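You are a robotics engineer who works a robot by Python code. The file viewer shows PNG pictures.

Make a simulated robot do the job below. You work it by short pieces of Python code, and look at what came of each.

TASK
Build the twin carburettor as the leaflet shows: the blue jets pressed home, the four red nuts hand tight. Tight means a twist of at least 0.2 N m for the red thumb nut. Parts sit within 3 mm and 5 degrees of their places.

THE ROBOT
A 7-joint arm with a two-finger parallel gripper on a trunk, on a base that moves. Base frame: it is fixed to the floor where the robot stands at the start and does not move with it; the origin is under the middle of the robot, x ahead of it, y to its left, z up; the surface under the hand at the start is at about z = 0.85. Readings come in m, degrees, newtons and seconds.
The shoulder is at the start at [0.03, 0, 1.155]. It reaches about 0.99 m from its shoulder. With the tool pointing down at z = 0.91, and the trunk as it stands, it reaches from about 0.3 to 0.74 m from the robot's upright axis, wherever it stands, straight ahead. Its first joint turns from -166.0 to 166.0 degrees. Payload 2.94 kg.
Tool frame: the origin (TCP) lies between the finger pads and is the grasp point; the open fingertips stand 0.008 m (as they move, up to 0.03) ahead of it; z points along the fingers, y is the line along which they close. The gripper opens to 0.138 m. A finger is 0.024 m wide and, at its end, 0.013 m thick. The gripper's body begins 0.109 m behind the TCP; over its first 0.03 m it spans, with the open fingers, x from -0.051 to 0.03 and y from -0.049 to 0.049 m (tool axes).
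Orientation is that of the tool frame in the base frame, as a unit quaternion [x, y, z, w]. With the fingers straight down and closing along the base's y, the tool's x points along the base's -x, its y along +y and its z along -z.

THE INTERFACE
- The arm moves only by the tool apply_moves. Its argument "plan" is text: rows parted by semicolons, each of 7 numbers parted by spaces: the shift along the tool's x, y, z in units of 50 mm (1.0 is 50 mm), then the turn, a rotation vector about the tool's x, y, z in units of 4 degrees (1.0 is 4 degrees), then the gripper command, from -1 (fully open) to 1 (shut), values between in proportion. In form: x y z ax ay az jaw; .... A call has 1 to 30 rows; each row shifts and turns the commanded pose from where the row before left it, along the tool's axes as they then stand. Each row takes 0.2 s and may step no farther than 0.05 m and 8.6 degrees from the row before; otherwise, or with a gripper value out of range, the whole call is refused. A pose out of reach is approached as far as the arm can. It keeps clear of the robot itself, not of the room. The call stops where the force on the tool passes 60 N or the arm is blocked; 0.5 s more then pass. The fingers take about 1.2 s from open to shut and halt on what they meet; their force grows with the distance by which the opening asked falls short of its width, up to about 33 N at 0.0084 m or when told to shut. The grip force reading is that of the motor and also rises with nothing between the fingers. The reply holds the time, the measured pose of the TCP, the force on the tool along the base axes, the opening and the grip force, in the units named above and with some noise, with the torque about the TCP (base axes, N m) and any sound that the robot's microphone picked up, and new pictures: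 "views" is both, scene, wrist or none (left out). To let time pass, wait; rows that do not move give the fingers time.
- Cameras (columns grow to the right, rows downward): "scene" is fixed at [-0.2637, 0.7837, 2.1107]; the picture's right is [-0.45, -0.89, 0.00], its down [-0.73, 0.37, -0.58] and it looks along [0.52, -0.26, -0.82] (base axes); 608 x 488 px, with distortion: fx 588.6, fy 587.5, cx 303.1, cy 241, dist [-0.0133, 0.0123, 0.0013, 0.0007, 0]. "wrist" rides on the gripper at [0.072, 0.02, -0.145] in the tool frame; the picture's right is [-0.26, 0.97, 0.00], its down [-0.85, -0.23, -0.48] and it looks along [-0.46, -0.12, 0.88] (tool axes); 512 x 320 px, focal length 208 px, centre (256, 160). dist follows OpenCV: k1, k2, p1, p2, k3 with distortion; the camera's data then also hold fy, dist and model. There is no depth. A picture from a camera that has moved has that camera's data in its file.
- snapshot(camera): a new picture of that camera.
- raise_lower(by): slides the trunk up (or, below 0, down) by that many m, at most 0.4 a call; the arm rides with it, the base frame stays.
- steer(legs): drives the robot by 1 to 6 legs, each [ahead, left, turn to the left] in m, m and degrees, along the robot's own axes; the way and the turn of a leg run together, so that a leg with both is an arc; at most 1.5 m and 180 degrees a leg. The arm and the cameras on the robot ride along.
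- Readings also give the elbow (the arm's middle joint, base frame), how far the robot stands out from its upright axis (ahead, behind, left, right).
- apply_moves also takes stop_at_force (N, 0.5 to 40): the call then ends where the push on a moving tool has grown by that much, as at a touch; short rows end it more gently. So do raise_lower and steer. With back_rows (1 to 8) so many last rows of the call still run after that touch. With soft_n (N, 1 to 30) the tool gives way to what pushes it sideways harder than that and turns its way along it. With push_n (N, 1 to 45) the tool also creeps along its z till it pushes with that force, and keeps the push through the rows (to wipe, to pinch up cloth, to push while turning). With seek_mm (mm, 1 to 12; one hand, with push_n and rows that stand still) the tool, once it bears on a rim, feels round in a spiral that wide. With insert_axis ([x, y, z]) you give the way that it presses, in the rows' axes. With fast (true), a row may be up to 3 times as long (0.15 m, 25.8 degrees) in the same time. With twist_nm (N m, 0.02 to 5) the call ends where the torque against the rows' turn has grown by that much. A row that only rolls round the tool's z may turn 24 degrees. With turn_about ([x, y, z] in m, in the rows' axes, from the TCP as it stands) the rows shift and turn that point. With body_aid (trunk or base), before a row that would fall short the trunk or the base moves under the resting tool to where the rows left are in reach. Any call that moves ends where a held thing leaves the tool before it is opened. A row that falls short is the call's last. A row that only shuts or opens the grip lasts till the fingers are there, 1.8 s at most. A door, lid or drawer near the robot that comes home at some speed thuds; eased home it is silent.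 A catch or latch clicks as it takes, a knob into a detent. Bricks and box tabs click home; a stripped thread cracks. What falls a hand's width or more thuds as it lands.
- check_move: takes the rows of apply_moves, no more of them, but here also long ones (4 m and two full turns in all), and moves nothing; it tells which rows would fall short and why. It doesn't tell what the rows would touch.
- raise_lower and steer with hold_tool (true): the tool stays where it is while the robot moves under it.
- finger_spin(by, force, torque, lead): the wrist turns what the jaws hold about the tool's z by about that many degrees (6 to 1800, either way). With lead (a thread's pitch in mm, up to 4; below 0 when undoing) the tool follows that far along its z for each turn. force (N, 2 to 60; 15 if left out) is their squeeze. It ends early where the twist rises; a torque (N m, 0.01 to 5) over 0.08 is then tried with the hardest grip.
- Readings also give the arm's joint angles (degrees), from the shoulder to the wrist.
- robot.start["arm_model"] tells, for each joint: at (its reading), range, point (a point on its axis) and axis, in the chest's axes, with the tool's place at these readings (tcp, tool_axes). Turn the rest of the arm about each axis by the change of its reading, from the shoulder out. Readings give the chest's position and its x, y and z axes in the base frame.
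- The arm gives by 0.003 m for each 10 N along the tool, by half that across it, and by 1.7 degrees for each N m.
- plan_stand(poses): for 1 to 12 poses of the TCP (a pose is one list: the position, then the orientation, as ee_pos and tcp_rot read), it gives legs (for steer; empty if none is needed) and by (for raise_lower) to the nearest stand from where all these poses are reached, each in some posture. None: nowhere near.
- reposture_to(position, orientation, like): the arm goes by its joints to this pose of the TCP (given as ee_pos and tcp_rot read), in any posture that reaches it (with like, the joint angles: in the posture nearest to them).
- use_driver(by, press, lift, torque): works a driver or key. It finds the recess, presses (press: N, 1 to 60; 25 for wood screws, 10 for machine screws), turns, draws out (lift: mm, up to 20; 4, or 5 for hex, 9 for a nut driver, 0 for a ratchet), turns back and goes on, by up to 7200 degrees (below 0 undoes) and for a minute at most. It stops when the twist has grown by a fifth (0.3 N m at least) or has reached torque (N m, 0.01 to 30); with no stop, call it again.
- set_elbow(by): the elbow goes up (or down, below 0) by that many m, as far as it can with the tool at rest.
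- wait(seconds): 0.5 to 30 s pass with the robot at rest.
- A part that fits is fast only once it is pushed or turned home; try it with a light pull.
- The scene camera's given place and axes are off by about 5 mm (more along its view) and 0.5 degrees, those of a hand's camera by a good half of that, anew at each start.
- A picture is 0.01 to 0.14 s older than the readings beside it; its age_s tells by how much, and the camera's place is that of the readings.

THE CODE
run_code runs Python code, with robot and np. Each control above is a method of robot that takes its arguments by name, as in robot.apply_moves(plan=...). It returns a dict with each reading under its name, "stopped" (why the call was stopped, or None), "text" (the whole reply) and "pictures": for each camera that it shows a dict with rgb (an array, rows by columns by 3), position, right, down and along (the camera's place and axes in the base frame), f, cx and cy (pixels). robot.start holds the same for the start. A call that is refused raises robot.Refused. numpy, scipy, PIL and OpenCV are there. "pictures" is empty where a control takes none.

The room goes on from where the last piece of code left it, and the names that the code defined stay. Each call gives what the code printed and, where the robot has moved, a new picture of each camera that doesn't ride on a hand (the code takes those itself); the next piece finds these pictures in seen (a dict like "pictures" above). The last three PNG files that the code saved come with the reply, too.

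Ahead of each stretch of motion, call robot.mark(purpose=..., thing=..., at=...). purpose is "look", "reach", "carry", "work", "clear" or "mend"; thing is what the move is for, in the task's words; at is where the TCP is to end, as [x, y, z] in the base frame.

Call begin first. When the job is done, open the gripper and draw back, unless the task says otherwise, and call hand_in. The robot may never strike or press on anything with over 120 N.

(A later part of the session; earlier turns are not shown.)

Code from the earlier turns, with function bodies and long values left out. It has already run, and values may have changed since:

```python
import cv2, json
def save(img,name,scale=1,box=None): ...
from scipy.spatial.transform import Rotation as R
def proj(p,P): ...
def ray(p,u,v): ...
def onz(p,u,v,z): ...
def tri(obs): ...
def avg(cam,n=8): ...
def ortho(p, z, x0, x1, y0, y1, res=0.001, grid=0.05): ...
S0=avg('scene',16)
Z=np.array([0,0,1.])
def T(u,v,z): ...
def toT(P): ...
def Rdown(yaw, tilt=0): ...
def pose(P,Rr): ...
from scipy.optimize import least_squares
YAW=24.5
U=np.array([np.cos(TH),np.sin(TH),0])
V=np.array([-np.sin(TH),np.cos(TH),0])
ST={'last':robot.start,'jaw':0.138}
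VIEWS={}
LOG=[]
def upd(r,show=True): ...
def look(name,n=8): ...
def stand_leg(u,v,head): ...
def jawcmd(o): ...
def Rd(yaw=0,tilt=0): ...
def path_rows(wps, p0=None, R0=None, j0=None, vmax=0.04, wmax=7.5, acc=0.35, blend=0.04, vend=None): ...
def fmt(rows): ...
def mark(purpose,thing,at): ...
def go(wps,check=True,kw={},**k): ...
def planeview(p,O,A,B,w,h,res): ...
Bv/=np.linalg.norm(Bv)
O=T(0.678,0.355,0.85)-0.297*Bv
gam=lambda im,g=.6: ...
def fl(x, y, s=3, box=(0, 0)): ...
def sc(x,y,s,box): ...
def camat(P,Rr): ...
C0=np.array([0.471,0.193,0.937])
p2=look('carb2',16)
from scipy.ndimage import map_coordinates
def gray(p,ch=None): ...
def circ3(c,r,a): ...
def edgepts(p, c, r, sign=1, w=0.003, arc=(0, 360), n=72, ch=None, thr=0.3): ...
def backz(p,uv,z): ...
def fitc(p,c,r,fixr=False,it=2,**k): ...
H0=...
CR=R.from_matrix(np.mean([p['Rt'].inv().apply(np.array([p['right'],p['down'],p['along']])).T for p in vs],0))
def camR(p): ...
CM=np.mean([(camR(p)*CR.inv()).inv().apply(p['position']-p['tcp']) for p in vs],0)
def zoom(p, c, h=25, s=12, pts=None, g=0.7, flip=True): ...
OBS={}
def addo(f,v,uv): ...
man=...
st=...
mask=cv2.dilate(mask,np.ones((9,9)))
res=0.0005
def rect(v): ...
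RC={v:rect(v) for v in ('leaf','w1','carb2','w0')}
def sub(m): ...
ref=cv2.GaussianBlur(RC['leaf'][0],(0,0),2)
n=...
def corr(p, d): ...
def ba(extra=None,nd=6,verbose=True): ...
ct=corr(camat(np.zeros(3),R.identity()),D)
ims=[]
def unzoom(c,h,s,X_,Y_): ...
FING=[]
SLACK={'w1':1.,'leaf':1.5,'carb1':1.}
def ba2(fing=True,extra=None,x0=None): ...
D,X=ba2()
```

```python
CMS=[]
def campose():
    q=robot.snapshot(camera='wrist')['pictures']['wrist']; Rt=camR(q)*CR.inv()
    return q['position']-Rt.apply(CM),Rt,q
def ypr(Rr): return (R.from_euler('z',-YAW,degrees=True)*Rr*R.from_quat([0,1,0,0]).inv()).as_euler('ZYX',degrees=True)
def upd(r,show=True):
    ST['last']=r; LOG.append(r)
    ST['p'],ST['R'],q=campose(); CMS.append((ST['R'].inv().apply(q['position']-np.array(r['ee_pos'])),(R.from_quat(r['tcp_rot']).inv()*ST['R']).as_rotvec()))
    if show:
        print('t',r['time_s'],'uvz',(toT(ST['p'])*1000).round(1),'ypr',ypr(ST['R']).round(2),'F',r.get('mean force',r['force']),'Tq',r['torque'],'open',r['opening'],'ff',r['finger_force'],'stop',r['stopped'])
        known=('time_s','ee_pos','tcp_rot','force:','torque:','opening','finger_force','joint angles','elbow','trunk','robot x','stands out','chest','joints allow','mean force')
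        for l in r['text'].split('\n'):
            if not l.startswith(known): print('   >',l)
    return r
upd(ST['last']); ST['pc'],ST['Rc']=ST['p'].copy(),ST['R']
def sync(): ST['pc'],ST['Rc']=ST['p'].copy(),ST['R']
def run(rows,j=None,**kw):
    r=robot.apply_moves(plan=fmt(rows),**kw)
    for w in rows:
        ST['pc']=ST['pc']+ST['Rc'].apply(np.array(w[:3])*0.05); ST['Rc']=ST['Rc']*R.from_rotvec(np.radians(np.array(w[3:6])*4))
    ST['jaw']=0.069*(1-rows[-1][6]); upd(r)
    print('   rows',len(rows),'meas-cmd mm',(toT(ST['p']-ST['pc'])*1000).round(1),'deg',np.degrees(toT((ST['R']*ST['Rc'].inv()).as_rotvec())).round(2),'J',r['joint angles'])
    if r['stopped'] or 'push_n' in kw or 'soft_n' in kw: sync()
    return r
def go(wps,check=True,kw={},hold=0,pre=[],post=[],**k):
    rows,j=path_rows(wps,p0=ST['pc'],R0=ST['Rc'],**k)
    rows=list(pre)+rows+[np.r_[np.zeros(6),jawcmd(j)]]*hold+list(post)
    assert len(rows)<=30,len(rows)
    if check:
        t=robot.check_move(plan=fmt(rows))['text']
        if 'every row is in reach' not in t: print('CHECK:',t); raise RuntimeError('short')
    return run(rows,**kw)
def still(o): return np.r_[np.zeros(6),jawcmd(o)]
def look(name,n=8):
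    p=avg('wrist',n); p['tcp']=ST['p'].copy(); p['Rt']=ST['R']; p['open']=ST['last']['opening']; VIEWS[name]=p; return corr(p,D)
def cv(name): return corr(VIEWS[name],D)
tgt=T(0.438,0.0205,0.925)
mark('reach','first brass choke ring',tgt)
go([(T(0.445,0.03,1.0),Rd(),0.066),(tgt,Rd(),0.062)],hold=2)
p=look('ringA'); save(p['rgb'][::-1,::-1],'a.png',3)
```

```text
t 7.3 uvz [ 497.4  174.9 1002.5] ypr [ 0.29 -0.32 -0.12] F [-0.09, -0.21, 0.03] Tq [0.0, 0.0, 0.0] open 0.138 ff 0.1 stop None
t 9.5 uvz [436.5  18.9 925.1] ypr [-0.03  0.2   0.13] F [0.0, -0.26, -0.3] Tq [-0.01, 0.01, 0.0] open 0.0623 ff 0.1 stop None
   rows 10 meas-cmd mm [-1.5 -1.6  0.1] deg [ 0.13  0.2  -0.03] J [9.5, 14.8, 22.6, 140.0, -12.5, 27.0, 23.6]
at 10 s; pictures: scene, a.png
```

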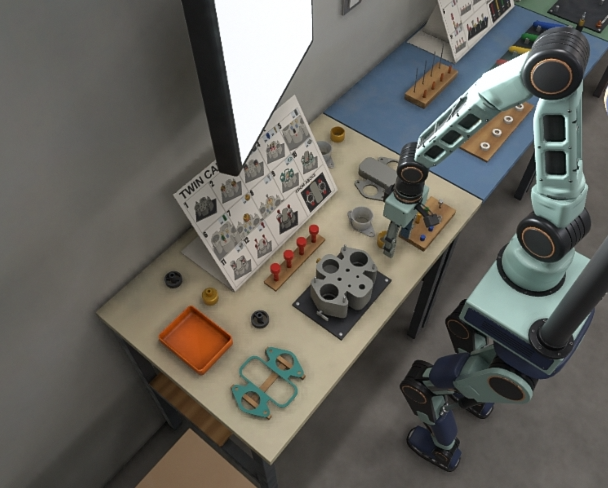

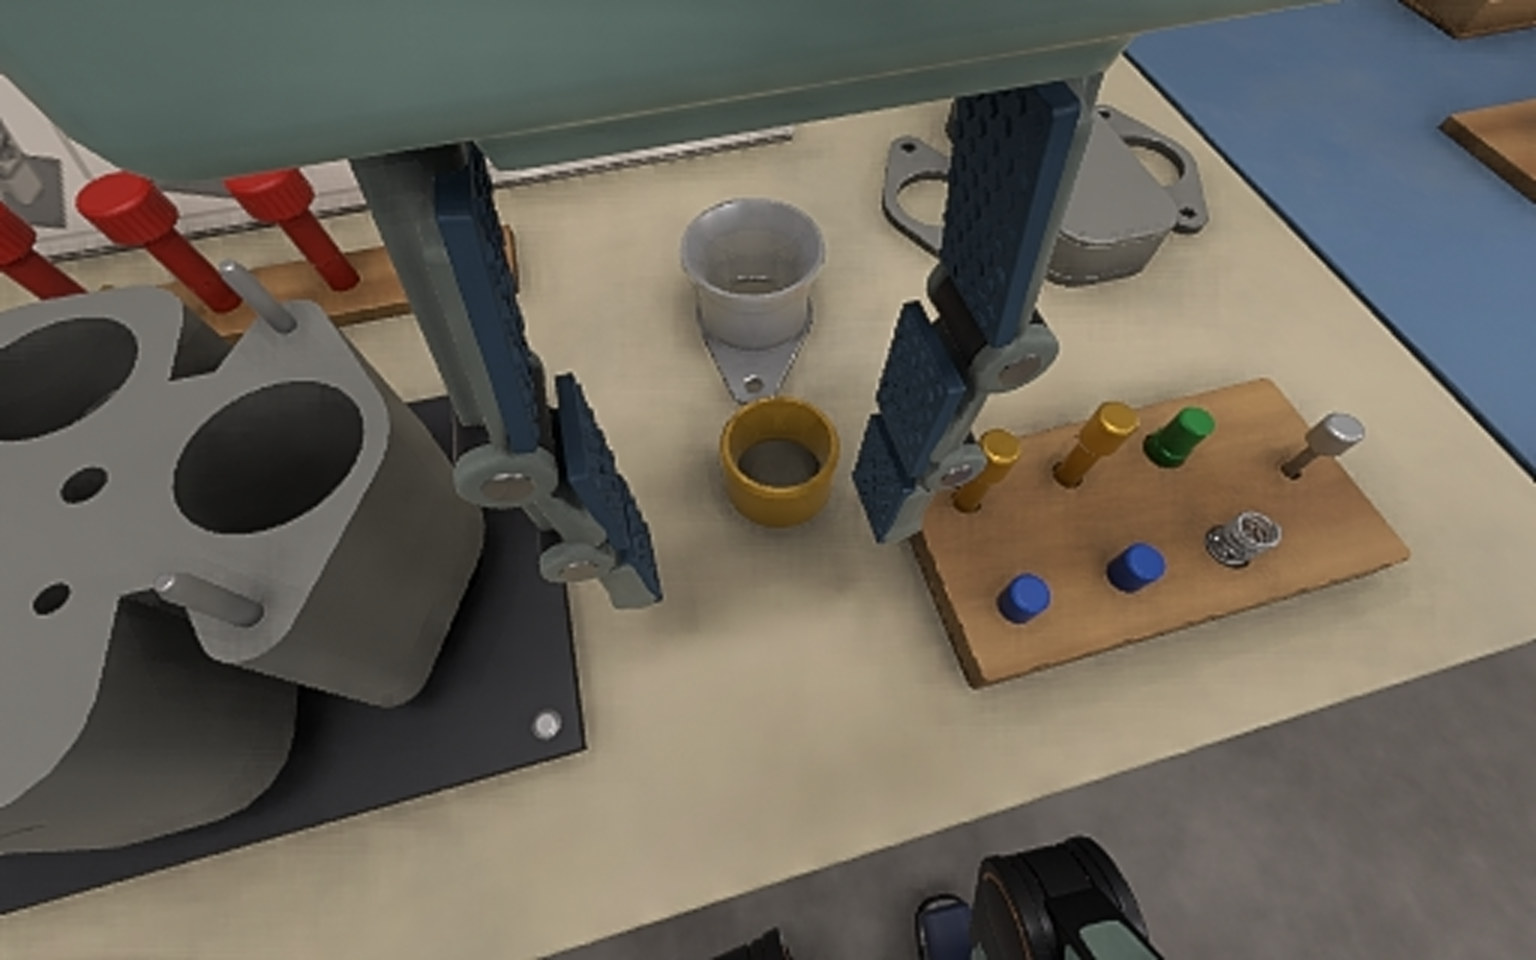

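```python
def showfits(items,name,h=22,s=9,cols=4,g=.7):
    ims=[]
    for p,c,r_,lab in items:
        uv=proj(p,circ3(c,r_,np.radians(np.arange(0,360,10)))); hh=max(h,int(np.ptp(uv,axis=0).max()*.7)); 
        im=zoom(p,uv.mean(0),hh,max(2,int(h*s/hh)+1),uv,g); im=cv2.resize(im,(2*h*s,2*h*s)); cv2.putText(im,lab,(4,16),0,.55,(0,0,0),2); ims.append(im)
    while len(ims)%cols: ims.append(ims[0]*0)
    save(np.vstack([np.hstack(ims[i:i+cols]) for i in range(0,len(ims),cols)]),name)
p=cv('ringA'); items=[]
for k in ('tubeR','boreR','jetR'):
    a,b_,r_=H0[k]; c,r_,e,m=fitc(p,T(0.477+a,0.191+b_,0.9304),r_,it=3,w=0.003); addo(k,'ringA',proj(p,c)); print(k,(toT(c)*1000).round(1),round(r_*1000,2),round(m,2)); items.append((p,c,r_,k))
for k,q in dict(j1=(1029,592),j2=(1143,560),t1=(1001,445),t2=(1118,418),gr=(1194,421),nd=(1344,429),hA=(753,384),cFL=(909,147),cNR=(1188,213),cFR=(1104,113)).items():
    addo(k,'ringA',fl(*q))
    X_,e=tri([(cv(v),*uv) for v,uv in OBS[k].items()]); print(k,(toT(X_)*1000).round(1),e)
    items.append((p,onz(p,*fl(*q),X_[2]),0.005,k))
c,r_,e,m=fitc(p,T(0.438,0.0205,0.873),0.021,w=0.002,ch=(1,0,-1),sign=-1,arc=(-100,100)); print('ring outer',(toT(c)*1000).round(1),r_,m); items.append((p,c,r_,'ring'))
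addo('scNR','ringA',fl(546,724)); addo('scNR','carb2',proj(VIEWS['carb2'],T(0.86-1132*.0004,0.16-150*.0004,.865)))
items.append((p,onz(p,*fl(546,724),.853),0.004,'sc'))
showfits(items,'a.png',h=16,s=11)
ct=corr(camat(np.zeros(3),R.identity()),D); ims=[]
for sy in (1,-1):
    P=np.array([[sx*.0117,sy*.0311,z] for sx in (1,-1) for z in (0.03,0.025,0.02,0.01,0.0)])
    uv=proj(ct,P); ims.append(zoom(p,uv.mean(0),35,11,uv,.5)); print(uv.mean(0))
save(np.hstack(ims),'b.png')
```

```text
tubeR [478.5 175.2 930.4] 4.88 0.07
boreR [476.2 133.  930.4] 21.83 0.07
jetR [449.4 175.3 930.4] 3.46 0.06
j1 [405.9 -59.3 874.1] [0.0, 0.4, 0.5, 0.7]
j2 [405.8 -99.2 873.9] [0.3, 0.4, 0.2, 0.4]
t1 [445.5 -59.4 899. ] [0.1, 0.3, 0.2, 0.3]
t2 [445.1 -99.6 898.8] [0.2, 0.5, 0.5, 0.6]
gr [ 445.1 -139.3  881.5] [0.7, 0.9, 0.7, 0.9]
nd [ 426.4 -178.8  887.1] [0.3, 0.4, 0.3]
hA [523.7  -1.2 850.7] [0.5, 0.4, 0.5, 0.8]
cFL [ 653.9 -121.7  851.3] [0.9, 0.4, 0.7]
cNR [ 569.1 -238.1  850. ] [1.0, 0.4, 0.8]
cFR [ 652.4 -237.7  851.6] [0.6, 0.2, 0.7]
ring outer [439.7  21.1 873. ] 0.020147860983175503 0.7059217061479057
[295.33794968 136.59206954]
[221.08287498 155.12569875]
at 10 s; pictures: a.png, b.png
```

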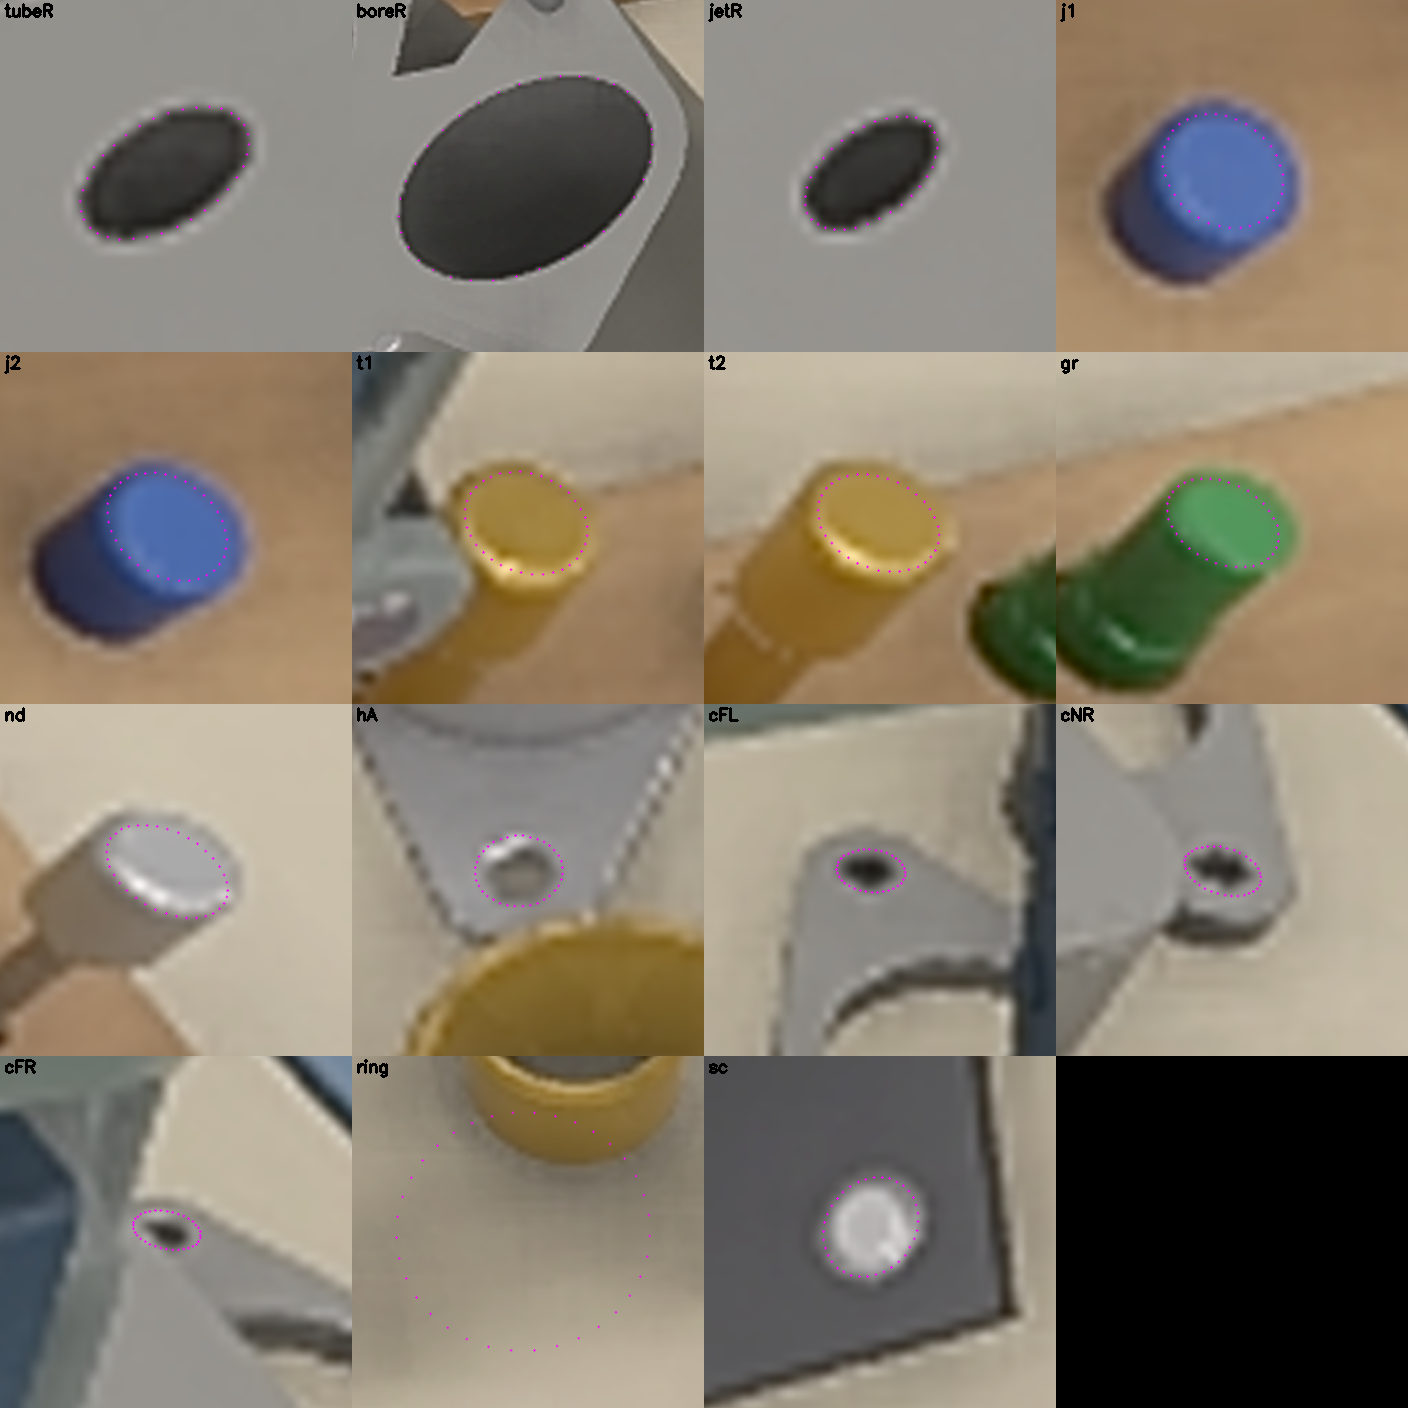

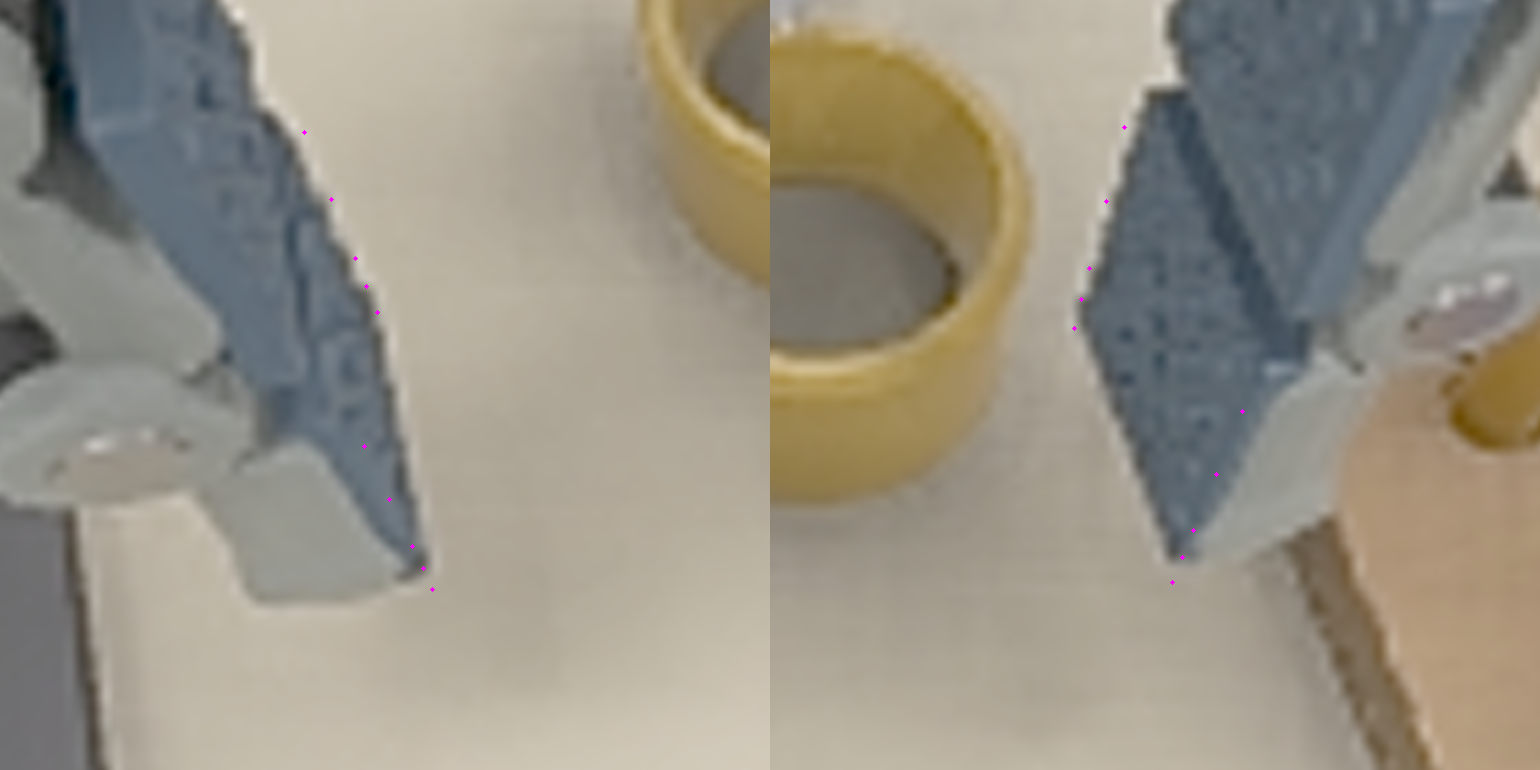

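```python
S1=avg('scene',8)
save(np.hstack([S0['rgb'][150:330,290:480],S1['rgb'][150:330,290:480]]),'a.png',4)
D,X=ba2()
for f in X:
    if f[0]!='L': print(f,(toT(X[f])*1000).round(1))
p=cv('ringA'); items=[]
c0=onz(p,*fl(780,443),0.873); print(toT(c0))
for z in (0.871,0.873,0.875):
    c0[2]=z
    c,r_,e,m=fitc(p,c0,0.021,w=0.003,ch=(1,0,-1),sign=-1,arc=(-110,110),it=3); print('ring outer',(toT(c)*1000).round(1),r_,m); items.append((p,c,r_,'ring'))
c0=c.copy(); c0[2]=0.847
c,r_,e,m=fitc(p,c0,0.021,w=0.003,ch=(1,0,-1),sign=-1,arc=(110,250),it=3); print('ring foot',(toT(c)*1000).round(1),r_,m); items.append((p,c,r_,'foot'))
showfits(items,'b.png',h=30,s=6)
```

```text
d [-4.46 -2.24  7.06  0.61 -0.44  4.16] sd [0.52 0.29 1.14 0.78 1.12 0.73] pad [ 0.4  -0.18  0.01  2.42] rms 0.086
[[0.7, -1.5], [0.8, -0.9], [-0.2, 0.2], [-0.5, 0.7], [-0.5, -0.1], [-0.6, -0.6], [0.2, 0.2], [0.9, 0.3]]
  carb2 [ 0.02  0.04  0.05 -1.27  0.02  0.01]
  leaf [-0.3  -0.25  1.66  0.22 -0.51  1.25]
  ringA [-0.03 -0.03 -0.11  0.15 -0.15 -0.04]
  w0 [ 0.01 -0.02  0.02  0.14  0.15  0.01]
  w1 [ 0.16  0.21 -0.39 -0.68 -0.93  1.28]
scFR [541.6  95.3 852. ]
hA [523.5  -1.  850. ]
cFL [ 653.5 -121.9  850.5]
cNL [ 569.2 -120.9  851.3]
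cFR [ 651.7 -237.7  851.1]
cNR [ 568.4 -237.9  849.5]
j1 [405.7 -59.1 873.7]
j2 [405.6 -99.  873.6]
t1 [445.3 -59.3 898.7]
t2 [444.9 -99.4 898.3]
gr [ 444.9 -139.1  880.7]
nd [ 426.1 -178.4  887.2]
rA [438.   20.4 872.1]
rB [ 806.5 -233.3  874. ]
tubeL [479.6 207.4 929.8]
tubeR [479.3 175.3 929.7]
float [517.5 191.1 929.6]
boreR [477.  133.2 929.6]
jetR [450.2 175.5 929.7]
scNR [411.1  96.3 852.7]
[4.78912387e-01 7.73403266e-04 8.73000000e-01]
ring outer [4.795e+02 8.000e-01 8.710e+02] 0.0212621630328729 0.09583978644277236
ring outer [478.4   1.2 873. ] 0.021039614749468874 0.09480349692896246
ring outer [477.2   1.5 875. ] 0.020817058245607794 0.09372367201317122
ring foot [4.786e+02 8.000e-01 8.470e+02] 0.02064793650062317 0.09672309421211722
at 10 s; pictures: a.png, b.png
```

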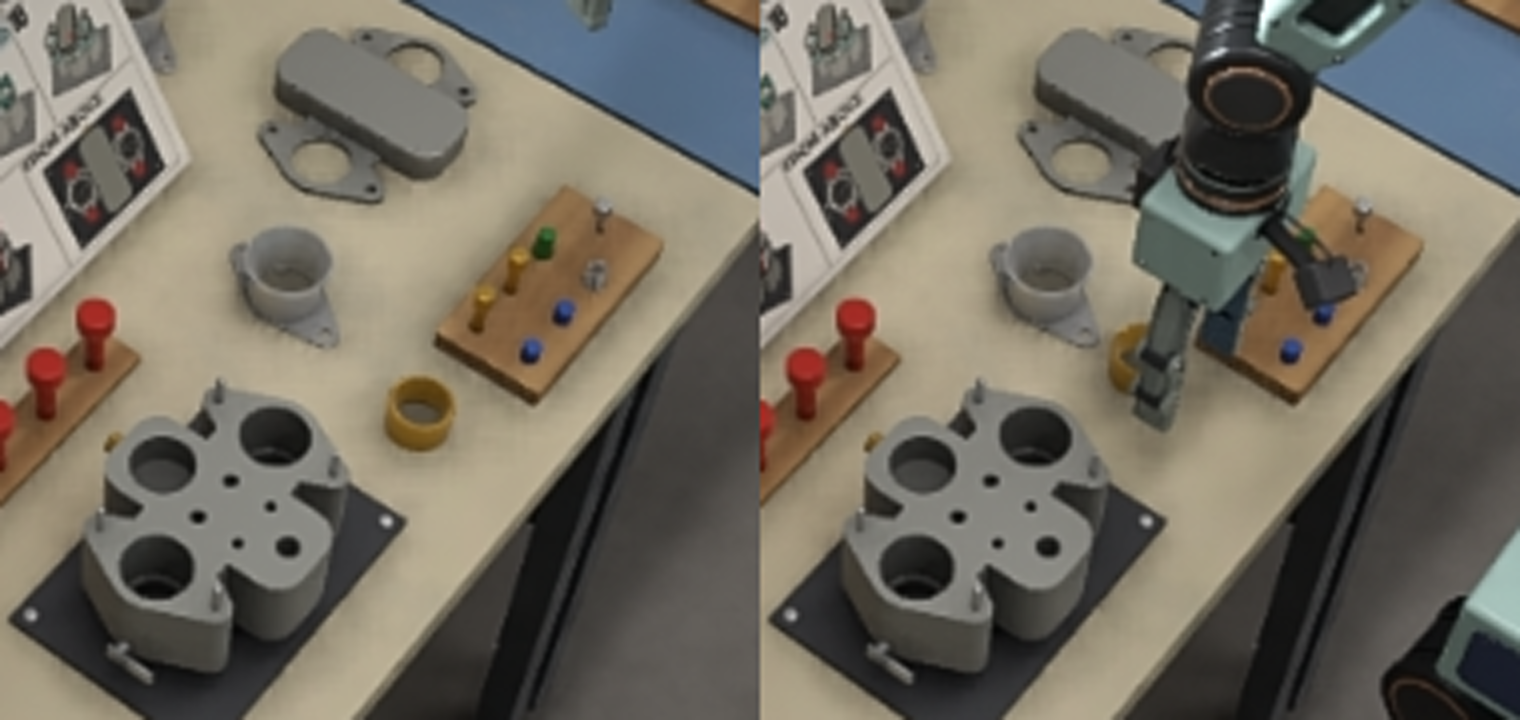

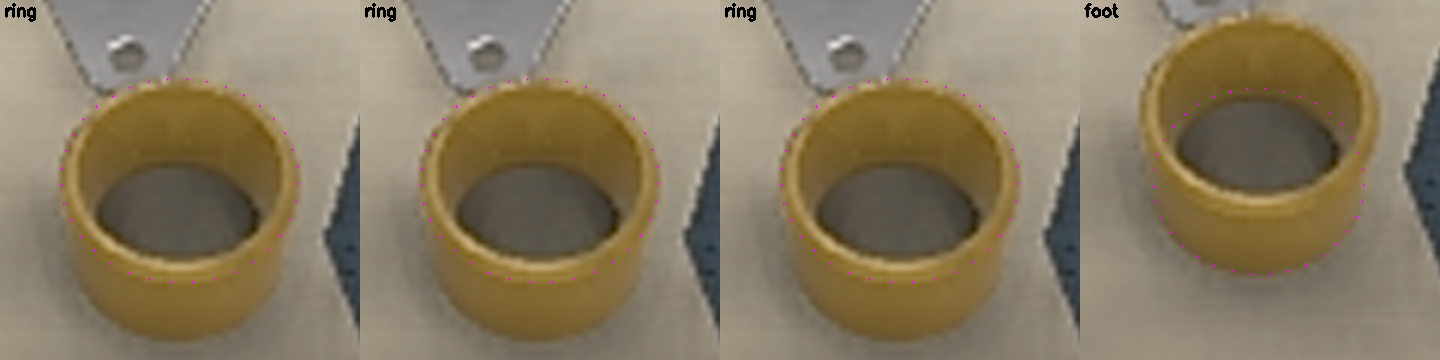

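```python
del OBS['rA']
sync()
tgt=T(0.4785,0.001,0.892)
mark('reach','first brass choke ring',tgt)
go([(T(0.4785,0.001,0.922),Rd(),0.056),(tgt,Rd(),0.056)],hold=1,blend=0.015,vmax=0.025)
p=look('ringA2')
c,r_,e,m=fitc(p,T(0.4785,0.001,0.8725),0.021,w=0.003,ch=(1,0,-1),sign=-1,arc=(-70,70),it=3,fixr=True); print('ring outer',(toT(c)*1000).round(1),r_,m)
save(zoom(p,(256,150),70,7,proj(p,circ3(c,r_,np.radians(np.arange(0,360,10))))),'a.png')
```

```text
t 10.9 uvz [480.5   1.9 892.8] ypr [ 0.02  0.16 -0.  ] F [0.0, -0.6, 0.1] Tq [-0.01, 0.01, -0.02] open 0.0565 ff 0.1 stop None
   rows 6 meas-cmd mm [2.  0.9 0.8] deg [-0.    0.16  0.02] J [8.6, 24.3, 17.7, 133.3, -17.4, 24.6, 23.4]
ring outer [480.1   1.  872.5] 0.021 0.07145991444919807
at 11 s; pictures: scene, a.png
```

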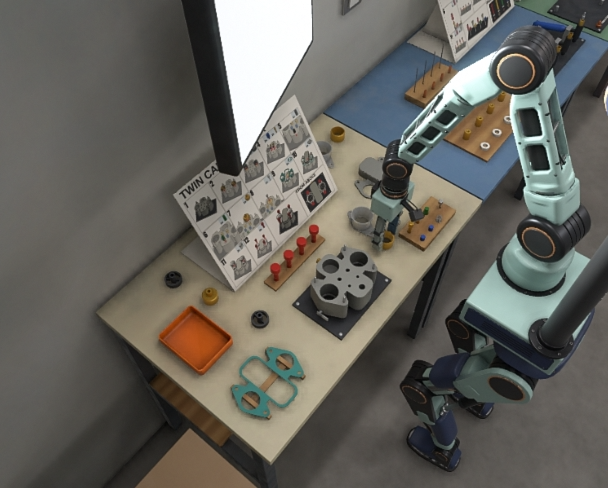

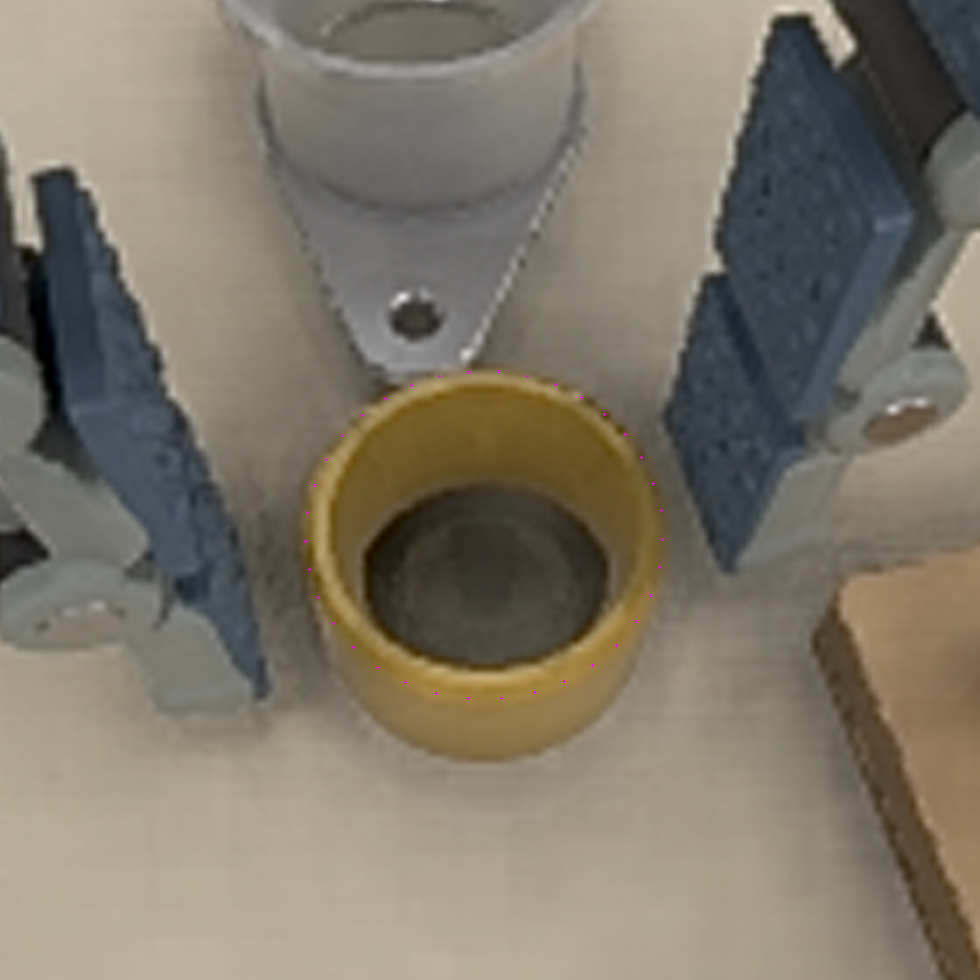

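```python
ST['pc']=ST['pc']+T(0.0017,0.0012,0.0003)
mark('reach','first brass choke ring',ST['p'])
r=run([still(0.036)])
g=look('ringA3')
c,r_,e,m=fitc(g,T(0.48,0.002,0.8725),0.021,w=0.003,ch=(1,0,-1),sign=-1,arc=(-60,60),it=3,fixr=True); print('ring in tool',(ST['R'].inv().apply(c-ST['p'])*1000).round(1),m)
assert 0.037<r['opening']<0.046
tgt=T(0.477,0.133,0.983)
mark('carry','first brass choke ring',tgt)
go([(T(0.48,0.008,1.005),Rd()),(T(0.477,0.133,1.005),Rd()),(tgt,Rd())],hold=2,blend=0.05)
p=look('ringA4'); save(p['rgb'][::-1,::-1],'a.png',3)
```

```text
t 12.0 uvz [480.3   1.8 893. ] ypr [0.03 0.15 0.01] F [0.17, 0.01, 0.07] Tq [0.0, 0.01, 0.01] open 0.0424 ff 19.2 stop None
   rows 1 meas-cmd mm [ 0.1 -0.4  0.7] deg [0.01 0.15 0.03] J [8.6, 24.2, 17.7, 133.3, -17.4, 24.7, 23.4]
ring in tool [ 0.3 -0.4 20.5] 0.06699759313395608
t 14.1 uvz [476.3 134.4 983.8] ypr [ 0.17 -0.01 -0.06] F [0.33, 0.6, -0.7] Tq [-0.01, -0.02, 0.04] open 0.0424 ff 19.6 stop None
   rows 10 meas-cmd mm [-0.7  1.4  0.8] deg [-0.06 -0.01  0.17] J [-0.1, 16.6, 31.0, 124.1, -12.7, 42.3, 39.3]
at 14 s; pictures: scene, a.png
```

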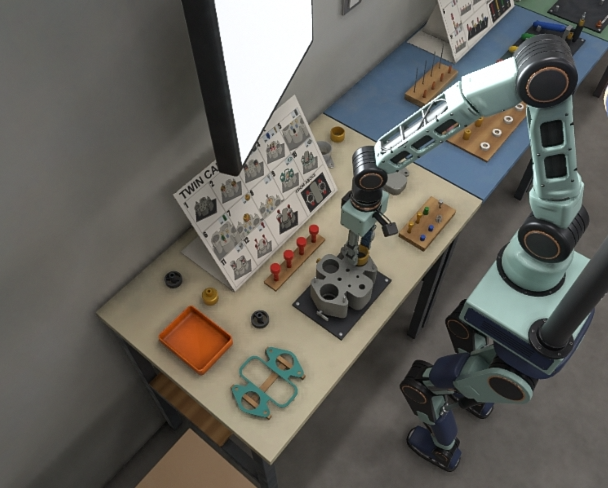

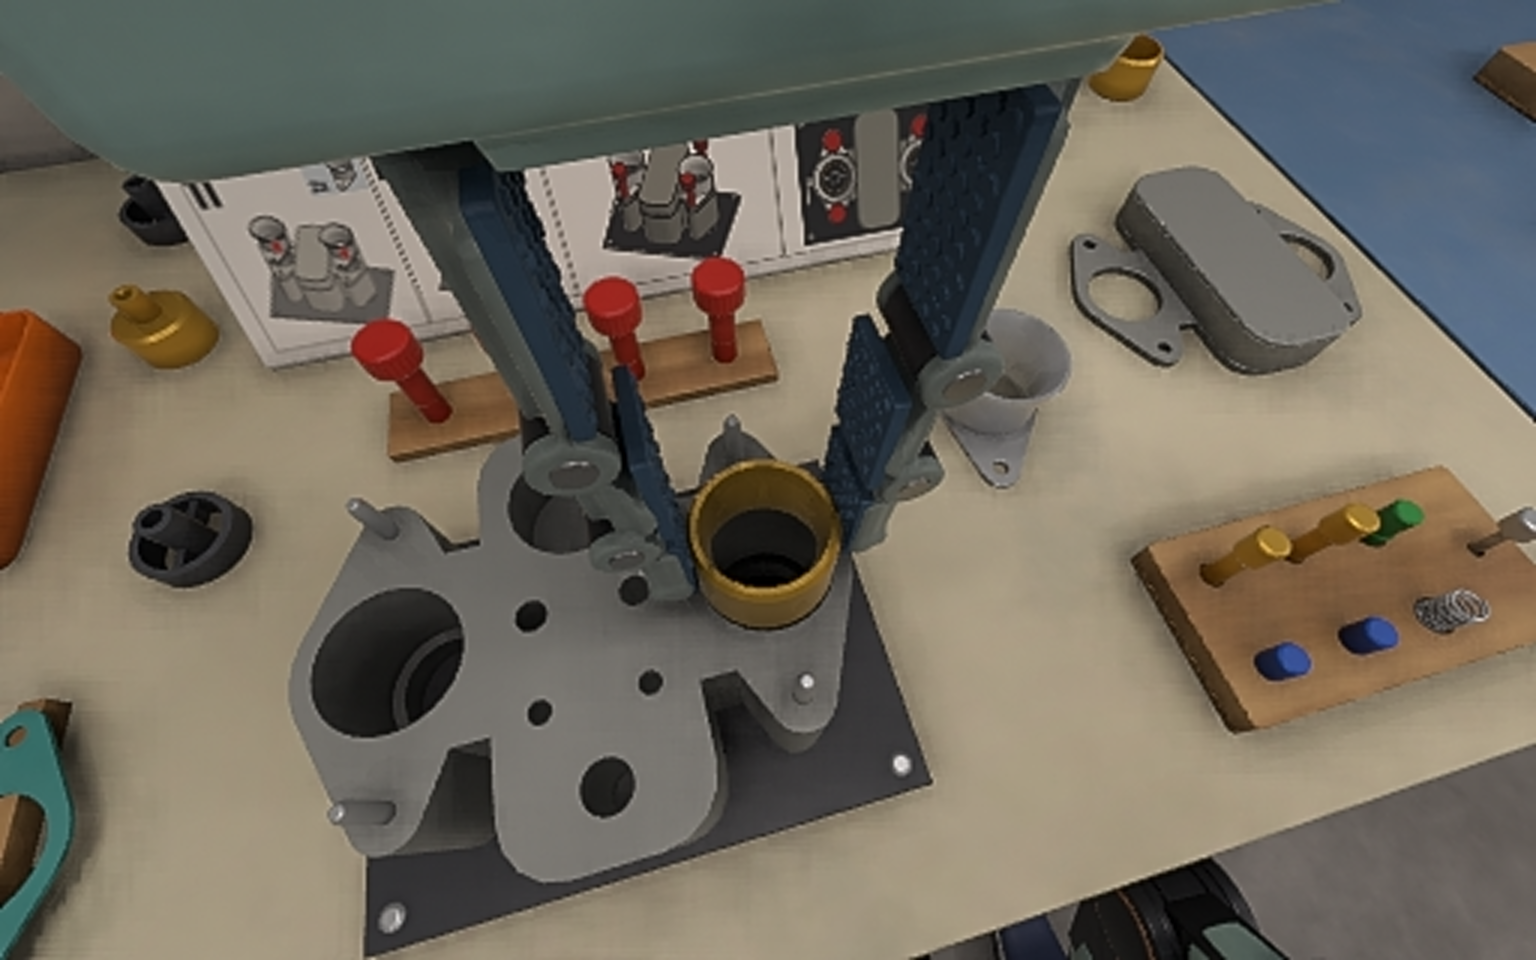

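```python
HOLE={'tubeL':(0.002,.016,.00485),'tubeR':(0.002,-.016,.00485),'float':(.04,0,.0203),'boreL':(0,.058,.0218),'boreR':(0,-.058,.0218),'jetL':(-.027,.016,.00347),'jetR':(-.027,-.016,.00347),'pump':(-.051,0,.00737)}
CB=np.array([0.477,0.191,0.9297,0.0])
def cpt(a,b,z=0,cb=None):
    cb=CB if cb is None else cb; s,c=np.sin(cb[3]),np.cos(cb[3])
    return T(cb[0]+c*a-s*b,cb[1]+s*a+c*b,cb[2]+z)
def fitcarb(p,names,fixz=False,arcs={},reg=None):
    cb=CB.copy()
    for it in range(2):
        E={k:edgepts(p,cpt(*HOLE[k][:2],cb=cb),HOLE[k][2],w=0.0025,arc=arcs.get(k,(0,360)),n=72 if HOLE[k][2]>.01 else 36) for k in names}
        def f(x):
            y=CB+x*1e-3
            if fixz: y[2]=CB[2]
            return np.concatenate([(np.linalg.norm(backz(p,e,y[2])-cpt(*HOLE[k][:2],cb=y),axis=1)-HOLE[k][2])*1000 for k,e in E.items()]+[x[2:]*0.02])
        s=least_squares(f,np.zeros(4)+.01,loss='cauchy',f_scale=0.2); cb=CB+s.x*1e-3
        if fixz: cb[2]=CB[2]
    print('carb',(cb[:3]*1000).round(2),'yaw',np.degrees(cb[3]).round(2),'res',np.median(abs(s.fun)).round(3))
    if reg:
        for k in names:
            if k not in arcs: addo(k,reg,proj(p,fitc(p,cpt(*HOLE[k][:2],cb=cb),HOLE[k][2],w=0.002)[0]))
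    return cb
fitcarb(cv('carb2'),list(HOLE)); fitcarb(cv('ringA'),['tubeR','jetR','boreR'])
p=cv('ringA4'); cb=fitcarb(p,['boreL','tubeL','jetL','jetR','pump'],reg='ringA4')
tp=ST['p']; ax=ST['R'].apply([0,0,1])
c,r_,e,m=fitc(p,tp+ax*0.0205,0.021,w=0.002,ch=(1,0,-1),sign=-1,arc=(-60,60),it=3,fixr=True); print('top',(toT(c)*1000).round(1),m)
c2,r_,e,m=fitc(p,tp+ax*0.0465,0.0207,w=0.002,ch=(1,0,-1),sign=-1,arc=(115,245),it=3,fixr=True); print('foot',(toT(c2)*1000).round(1),m,'bore',(toT(cpt(0,-.058,cb=cb))*1000).round(1))
A_=np.radians(np.arange(0,360,8))
save(zoom(p,(256,140),45,11,np.vstack([proj(p,circ3(c,.021,A_)),proj(p,circ3(c2,.0207,A_)),proj(p,circ3(cpt(0,-.058,cb=cb),.0218,A_))])),'a.png')
```

```text
carb [477.33 191.05 930.28] yaw -0.38 res 0.077
carb [476.83 190.69 930.22] yaw -0.48 res 0.071
carb [477.36 191.12 931.54] yaw -0.2 res 0.079
top [476.2 133.8 963.3] 0.0648534429092424
foot [475.5 133.7 937.3] 0.11824272152404815 bore [477.2 133.1 931.5]
at 14 s; pictures: a.png
```

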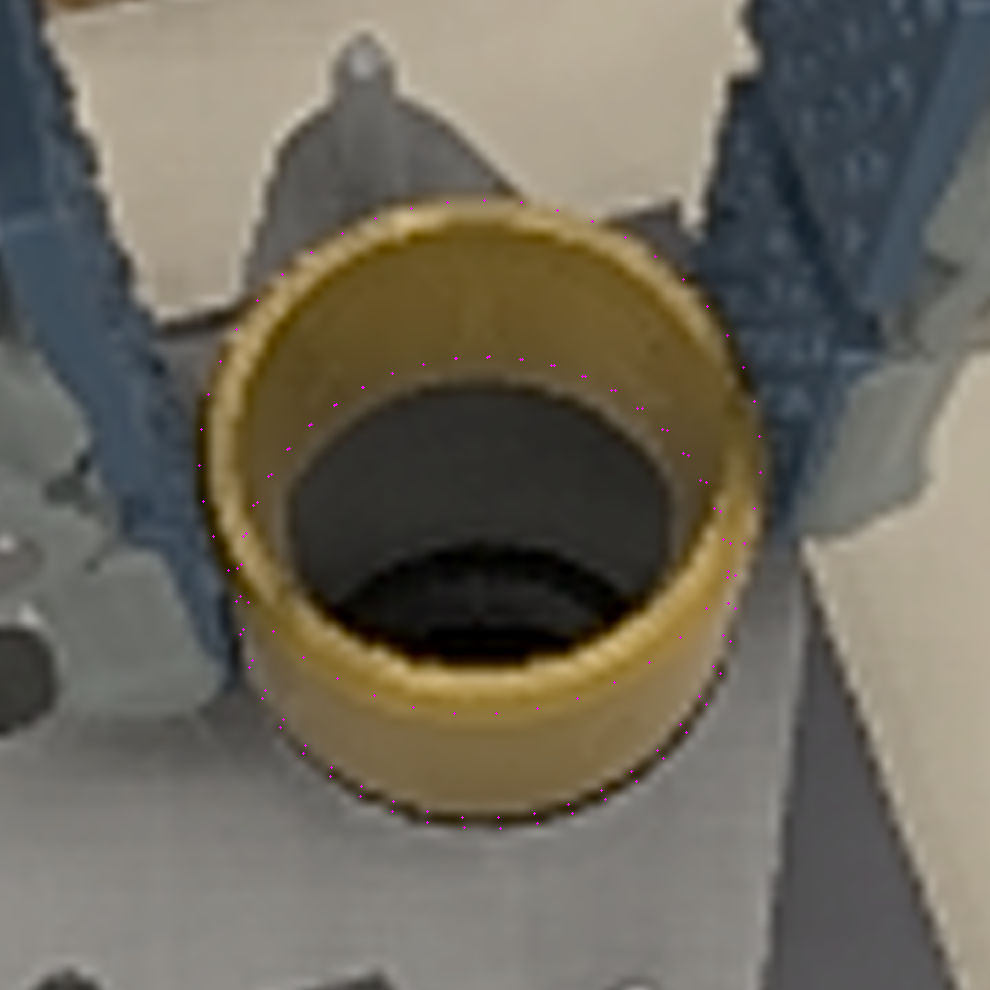

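```python
CB=np.array([0.4771,0.1910,0.9304,np.radians(-0.3)])
def rel(du,dv,dz): return ST['pc']+T(du,dv,dz)/1000
mark('carry','first brass choke ring',ST['p']+T(1,-.7,-22.5)/1000)
r=go([(rel(1.0,-0.8,-3),),(rel(1.0,-0.8,-22.3),)],blend=0.001,vmax=0.006,acc=0.6,kw=dict(stop_at_force=5))
p=look('ringA5'); save(zoom(p,(256,150),70,7),'a.png')
```

```text
t 15.9 uvz [476.9 132.5 964.5] ypr [ 0.01 -0.   -0.01] F [0.6, 0.0, 1.1] Tq [0.01, -0.01, 0.01] open 0.0424 ff 19.6 stop stopped in row 5: the force on the tool changed by as much as was asked; the commanded pose now lies on the row's line, as far along as the tool got
   > stopped in row 5: the force on the tool changed by as much as was asked; the commanded pose now lies on the row's line, as far along as the tool got
   rows 5 meas-cmd mm [-1.1  0.3  3.8] deg [-0.01 -0.    0.01] J [-1.2, 19.0, 29.6, 124.9, -14.7, 39.4, 40.8]
at 16 s; pictures: scene, a.png
```

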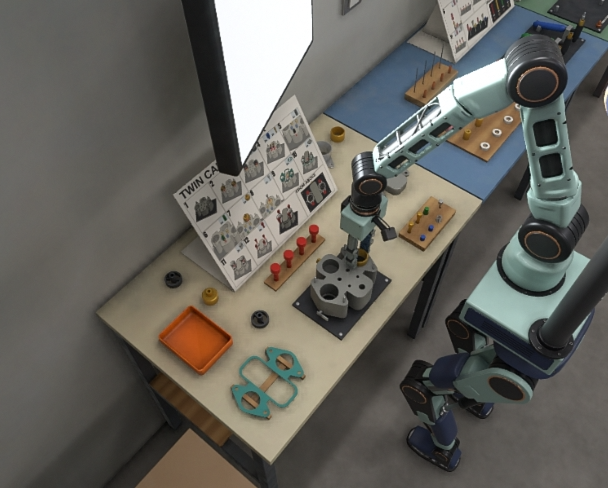

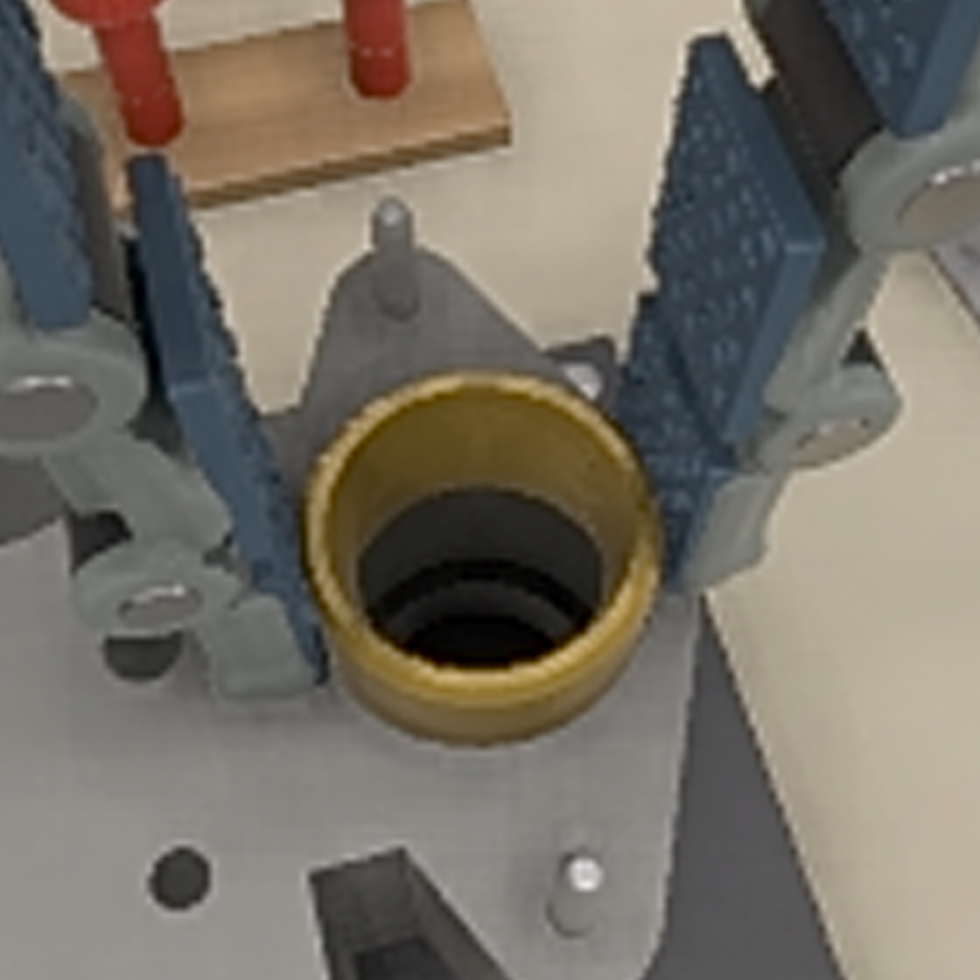

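```python
mark('clear','first brass choke ring',ST['p']+[0,0,.03])
r=run([still(0.056)])
p=look('ringA6'); save(zoom(p,(256,150),70,7),'a.png')
```

```text
t 16.4 uvz [476.7 132.5 964.5] ypr [ 0.01 -0.   -0.  ] F [0.13, 0.28, 0.22] Tq [-0.02, 0.02, 0.01] open 0.0563 ff 0.0 stop None
   rows 1 meas-cmd mm [-0.1 -0.  -0. ] deg [ 0.01 -0.    0.  ] J [-1.2, 19.0, 29.6, 124.9, -14.7, 39.4, 40.8]
at 16 s; pictures: scene, a.png
```

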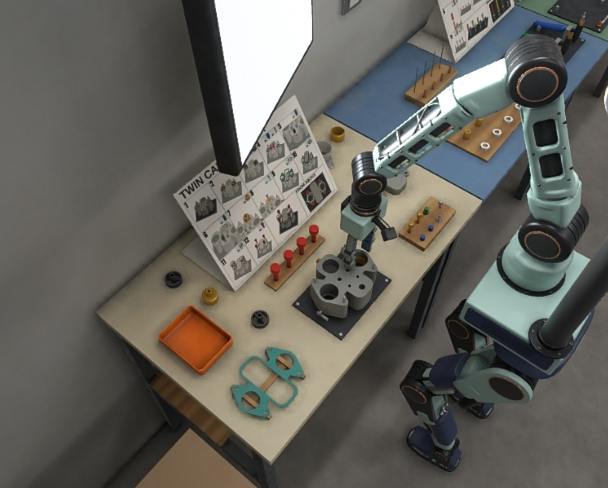

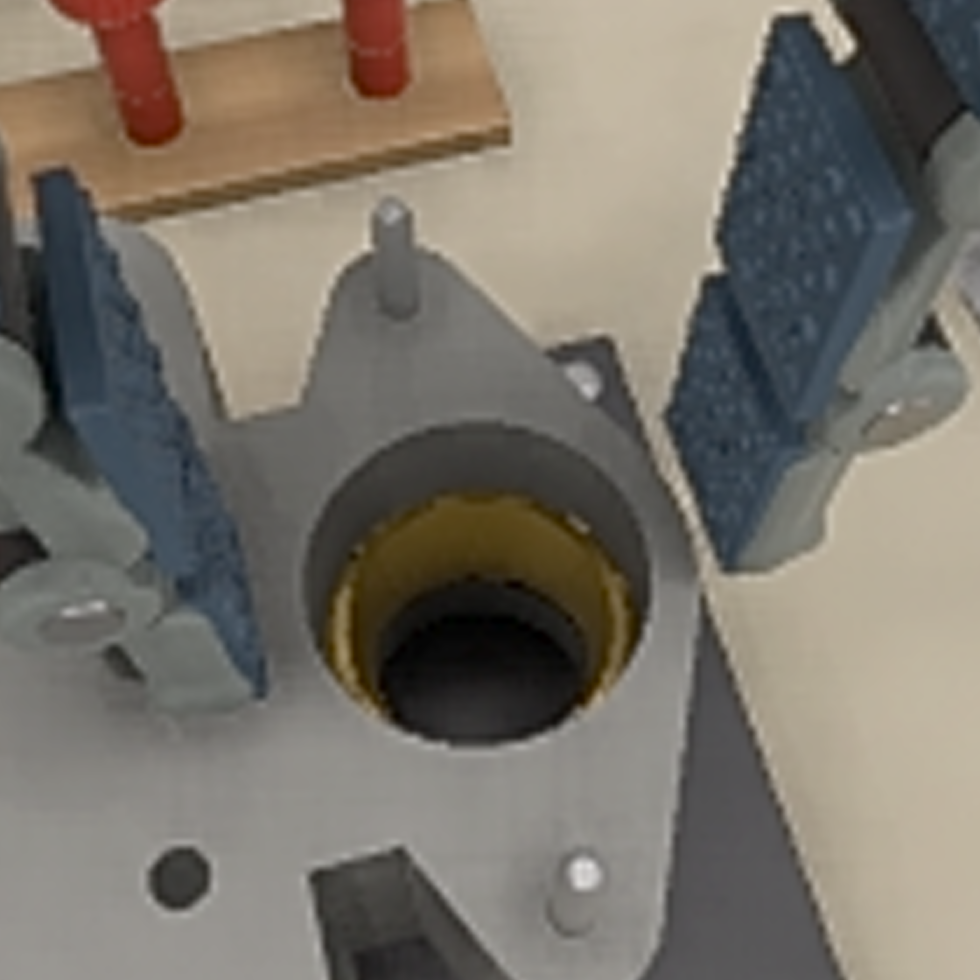

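```python
def depthscan(p,c,r_,zs,arc,ch=None,sign=0):
    g=gray(p,ch); a=np.radians(np.linspace(*arc,40)); out=[]
    for z in zs:
        v=[map_coordinates(g,proj(p,circ3(c+z*Z,r_+e,a)).T[::-1],order=1).mean() for e in (-.0005,.0005)]
        out.append(v[1]-v[0])
    return np.array(out)
zs=np.arange(-0.07,-0.003,0.0005)
o=depthscan(cv('carb2'),cpt(0,.058),0.0218,zs,(-20,110)); print('ledge',[(round(zs[i]*1000,1),round(o[i],1)) for i in np.argsort(o)[:3]])
o=depthscan(p,cpt(0,-.058),0.0212,zs,(-70,70),ch=(1,0,-1)); print('ring top',[(round(zs[i]*1000,1),round(o[i],1)) for i in np.argsort(o)[:3]])
fitcarb(p,['boreR','jetR','pump','jetL','boreL'],reg='ringA6')
tgt=T(0.8065,-0.233,0.925)
mark('reach','second brass choke ring',tgt)
go([(T(0.478,0.130,1.005),Rd()),(T(0.66,-0.18,0.99),Rd()),(T(0.8065,-0.233,0.96),Rd(),0.06),(tgt,Rd())],hold=1,blend=0.07)
p=look('ringB'); save(p['rgb'][::-1,::-1],'a.png',3)
```

```text
ledge [(np.float64(-45.5), np.float64(-20.7)), (np.float64(-45.0), np.float64(-20.6)), (np.float64(-46.0), np.float64(-19.2))]
ring top [(np.float64(-22.5), np.float64(-10.3)), (np.float64(-22.0), np.float64(-10.3)), (np.float64(-23.0), np.float64(-10.3))]
carb [476.36 190.59 930.87] yaw -0.34 res 0.075
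t 20.3 uvz [ 808.7 -232.7  927.6] ypr [ 0.11 -0.06 -0.09] F [-0.7, 0.0, 0.4] Tq [-0.03, 0.01, -0.05] open 0.0592 ff 0.0 stop None
   rows 17 meas-cmd mm [2.2 0.3 2.6] deg [-0.09 -0.06  0.11] J [20.9, 69.3, 16.8, 36.0, -16.2, 76.0, -11.1]
at 20 s; pictures: scene, a.png
```

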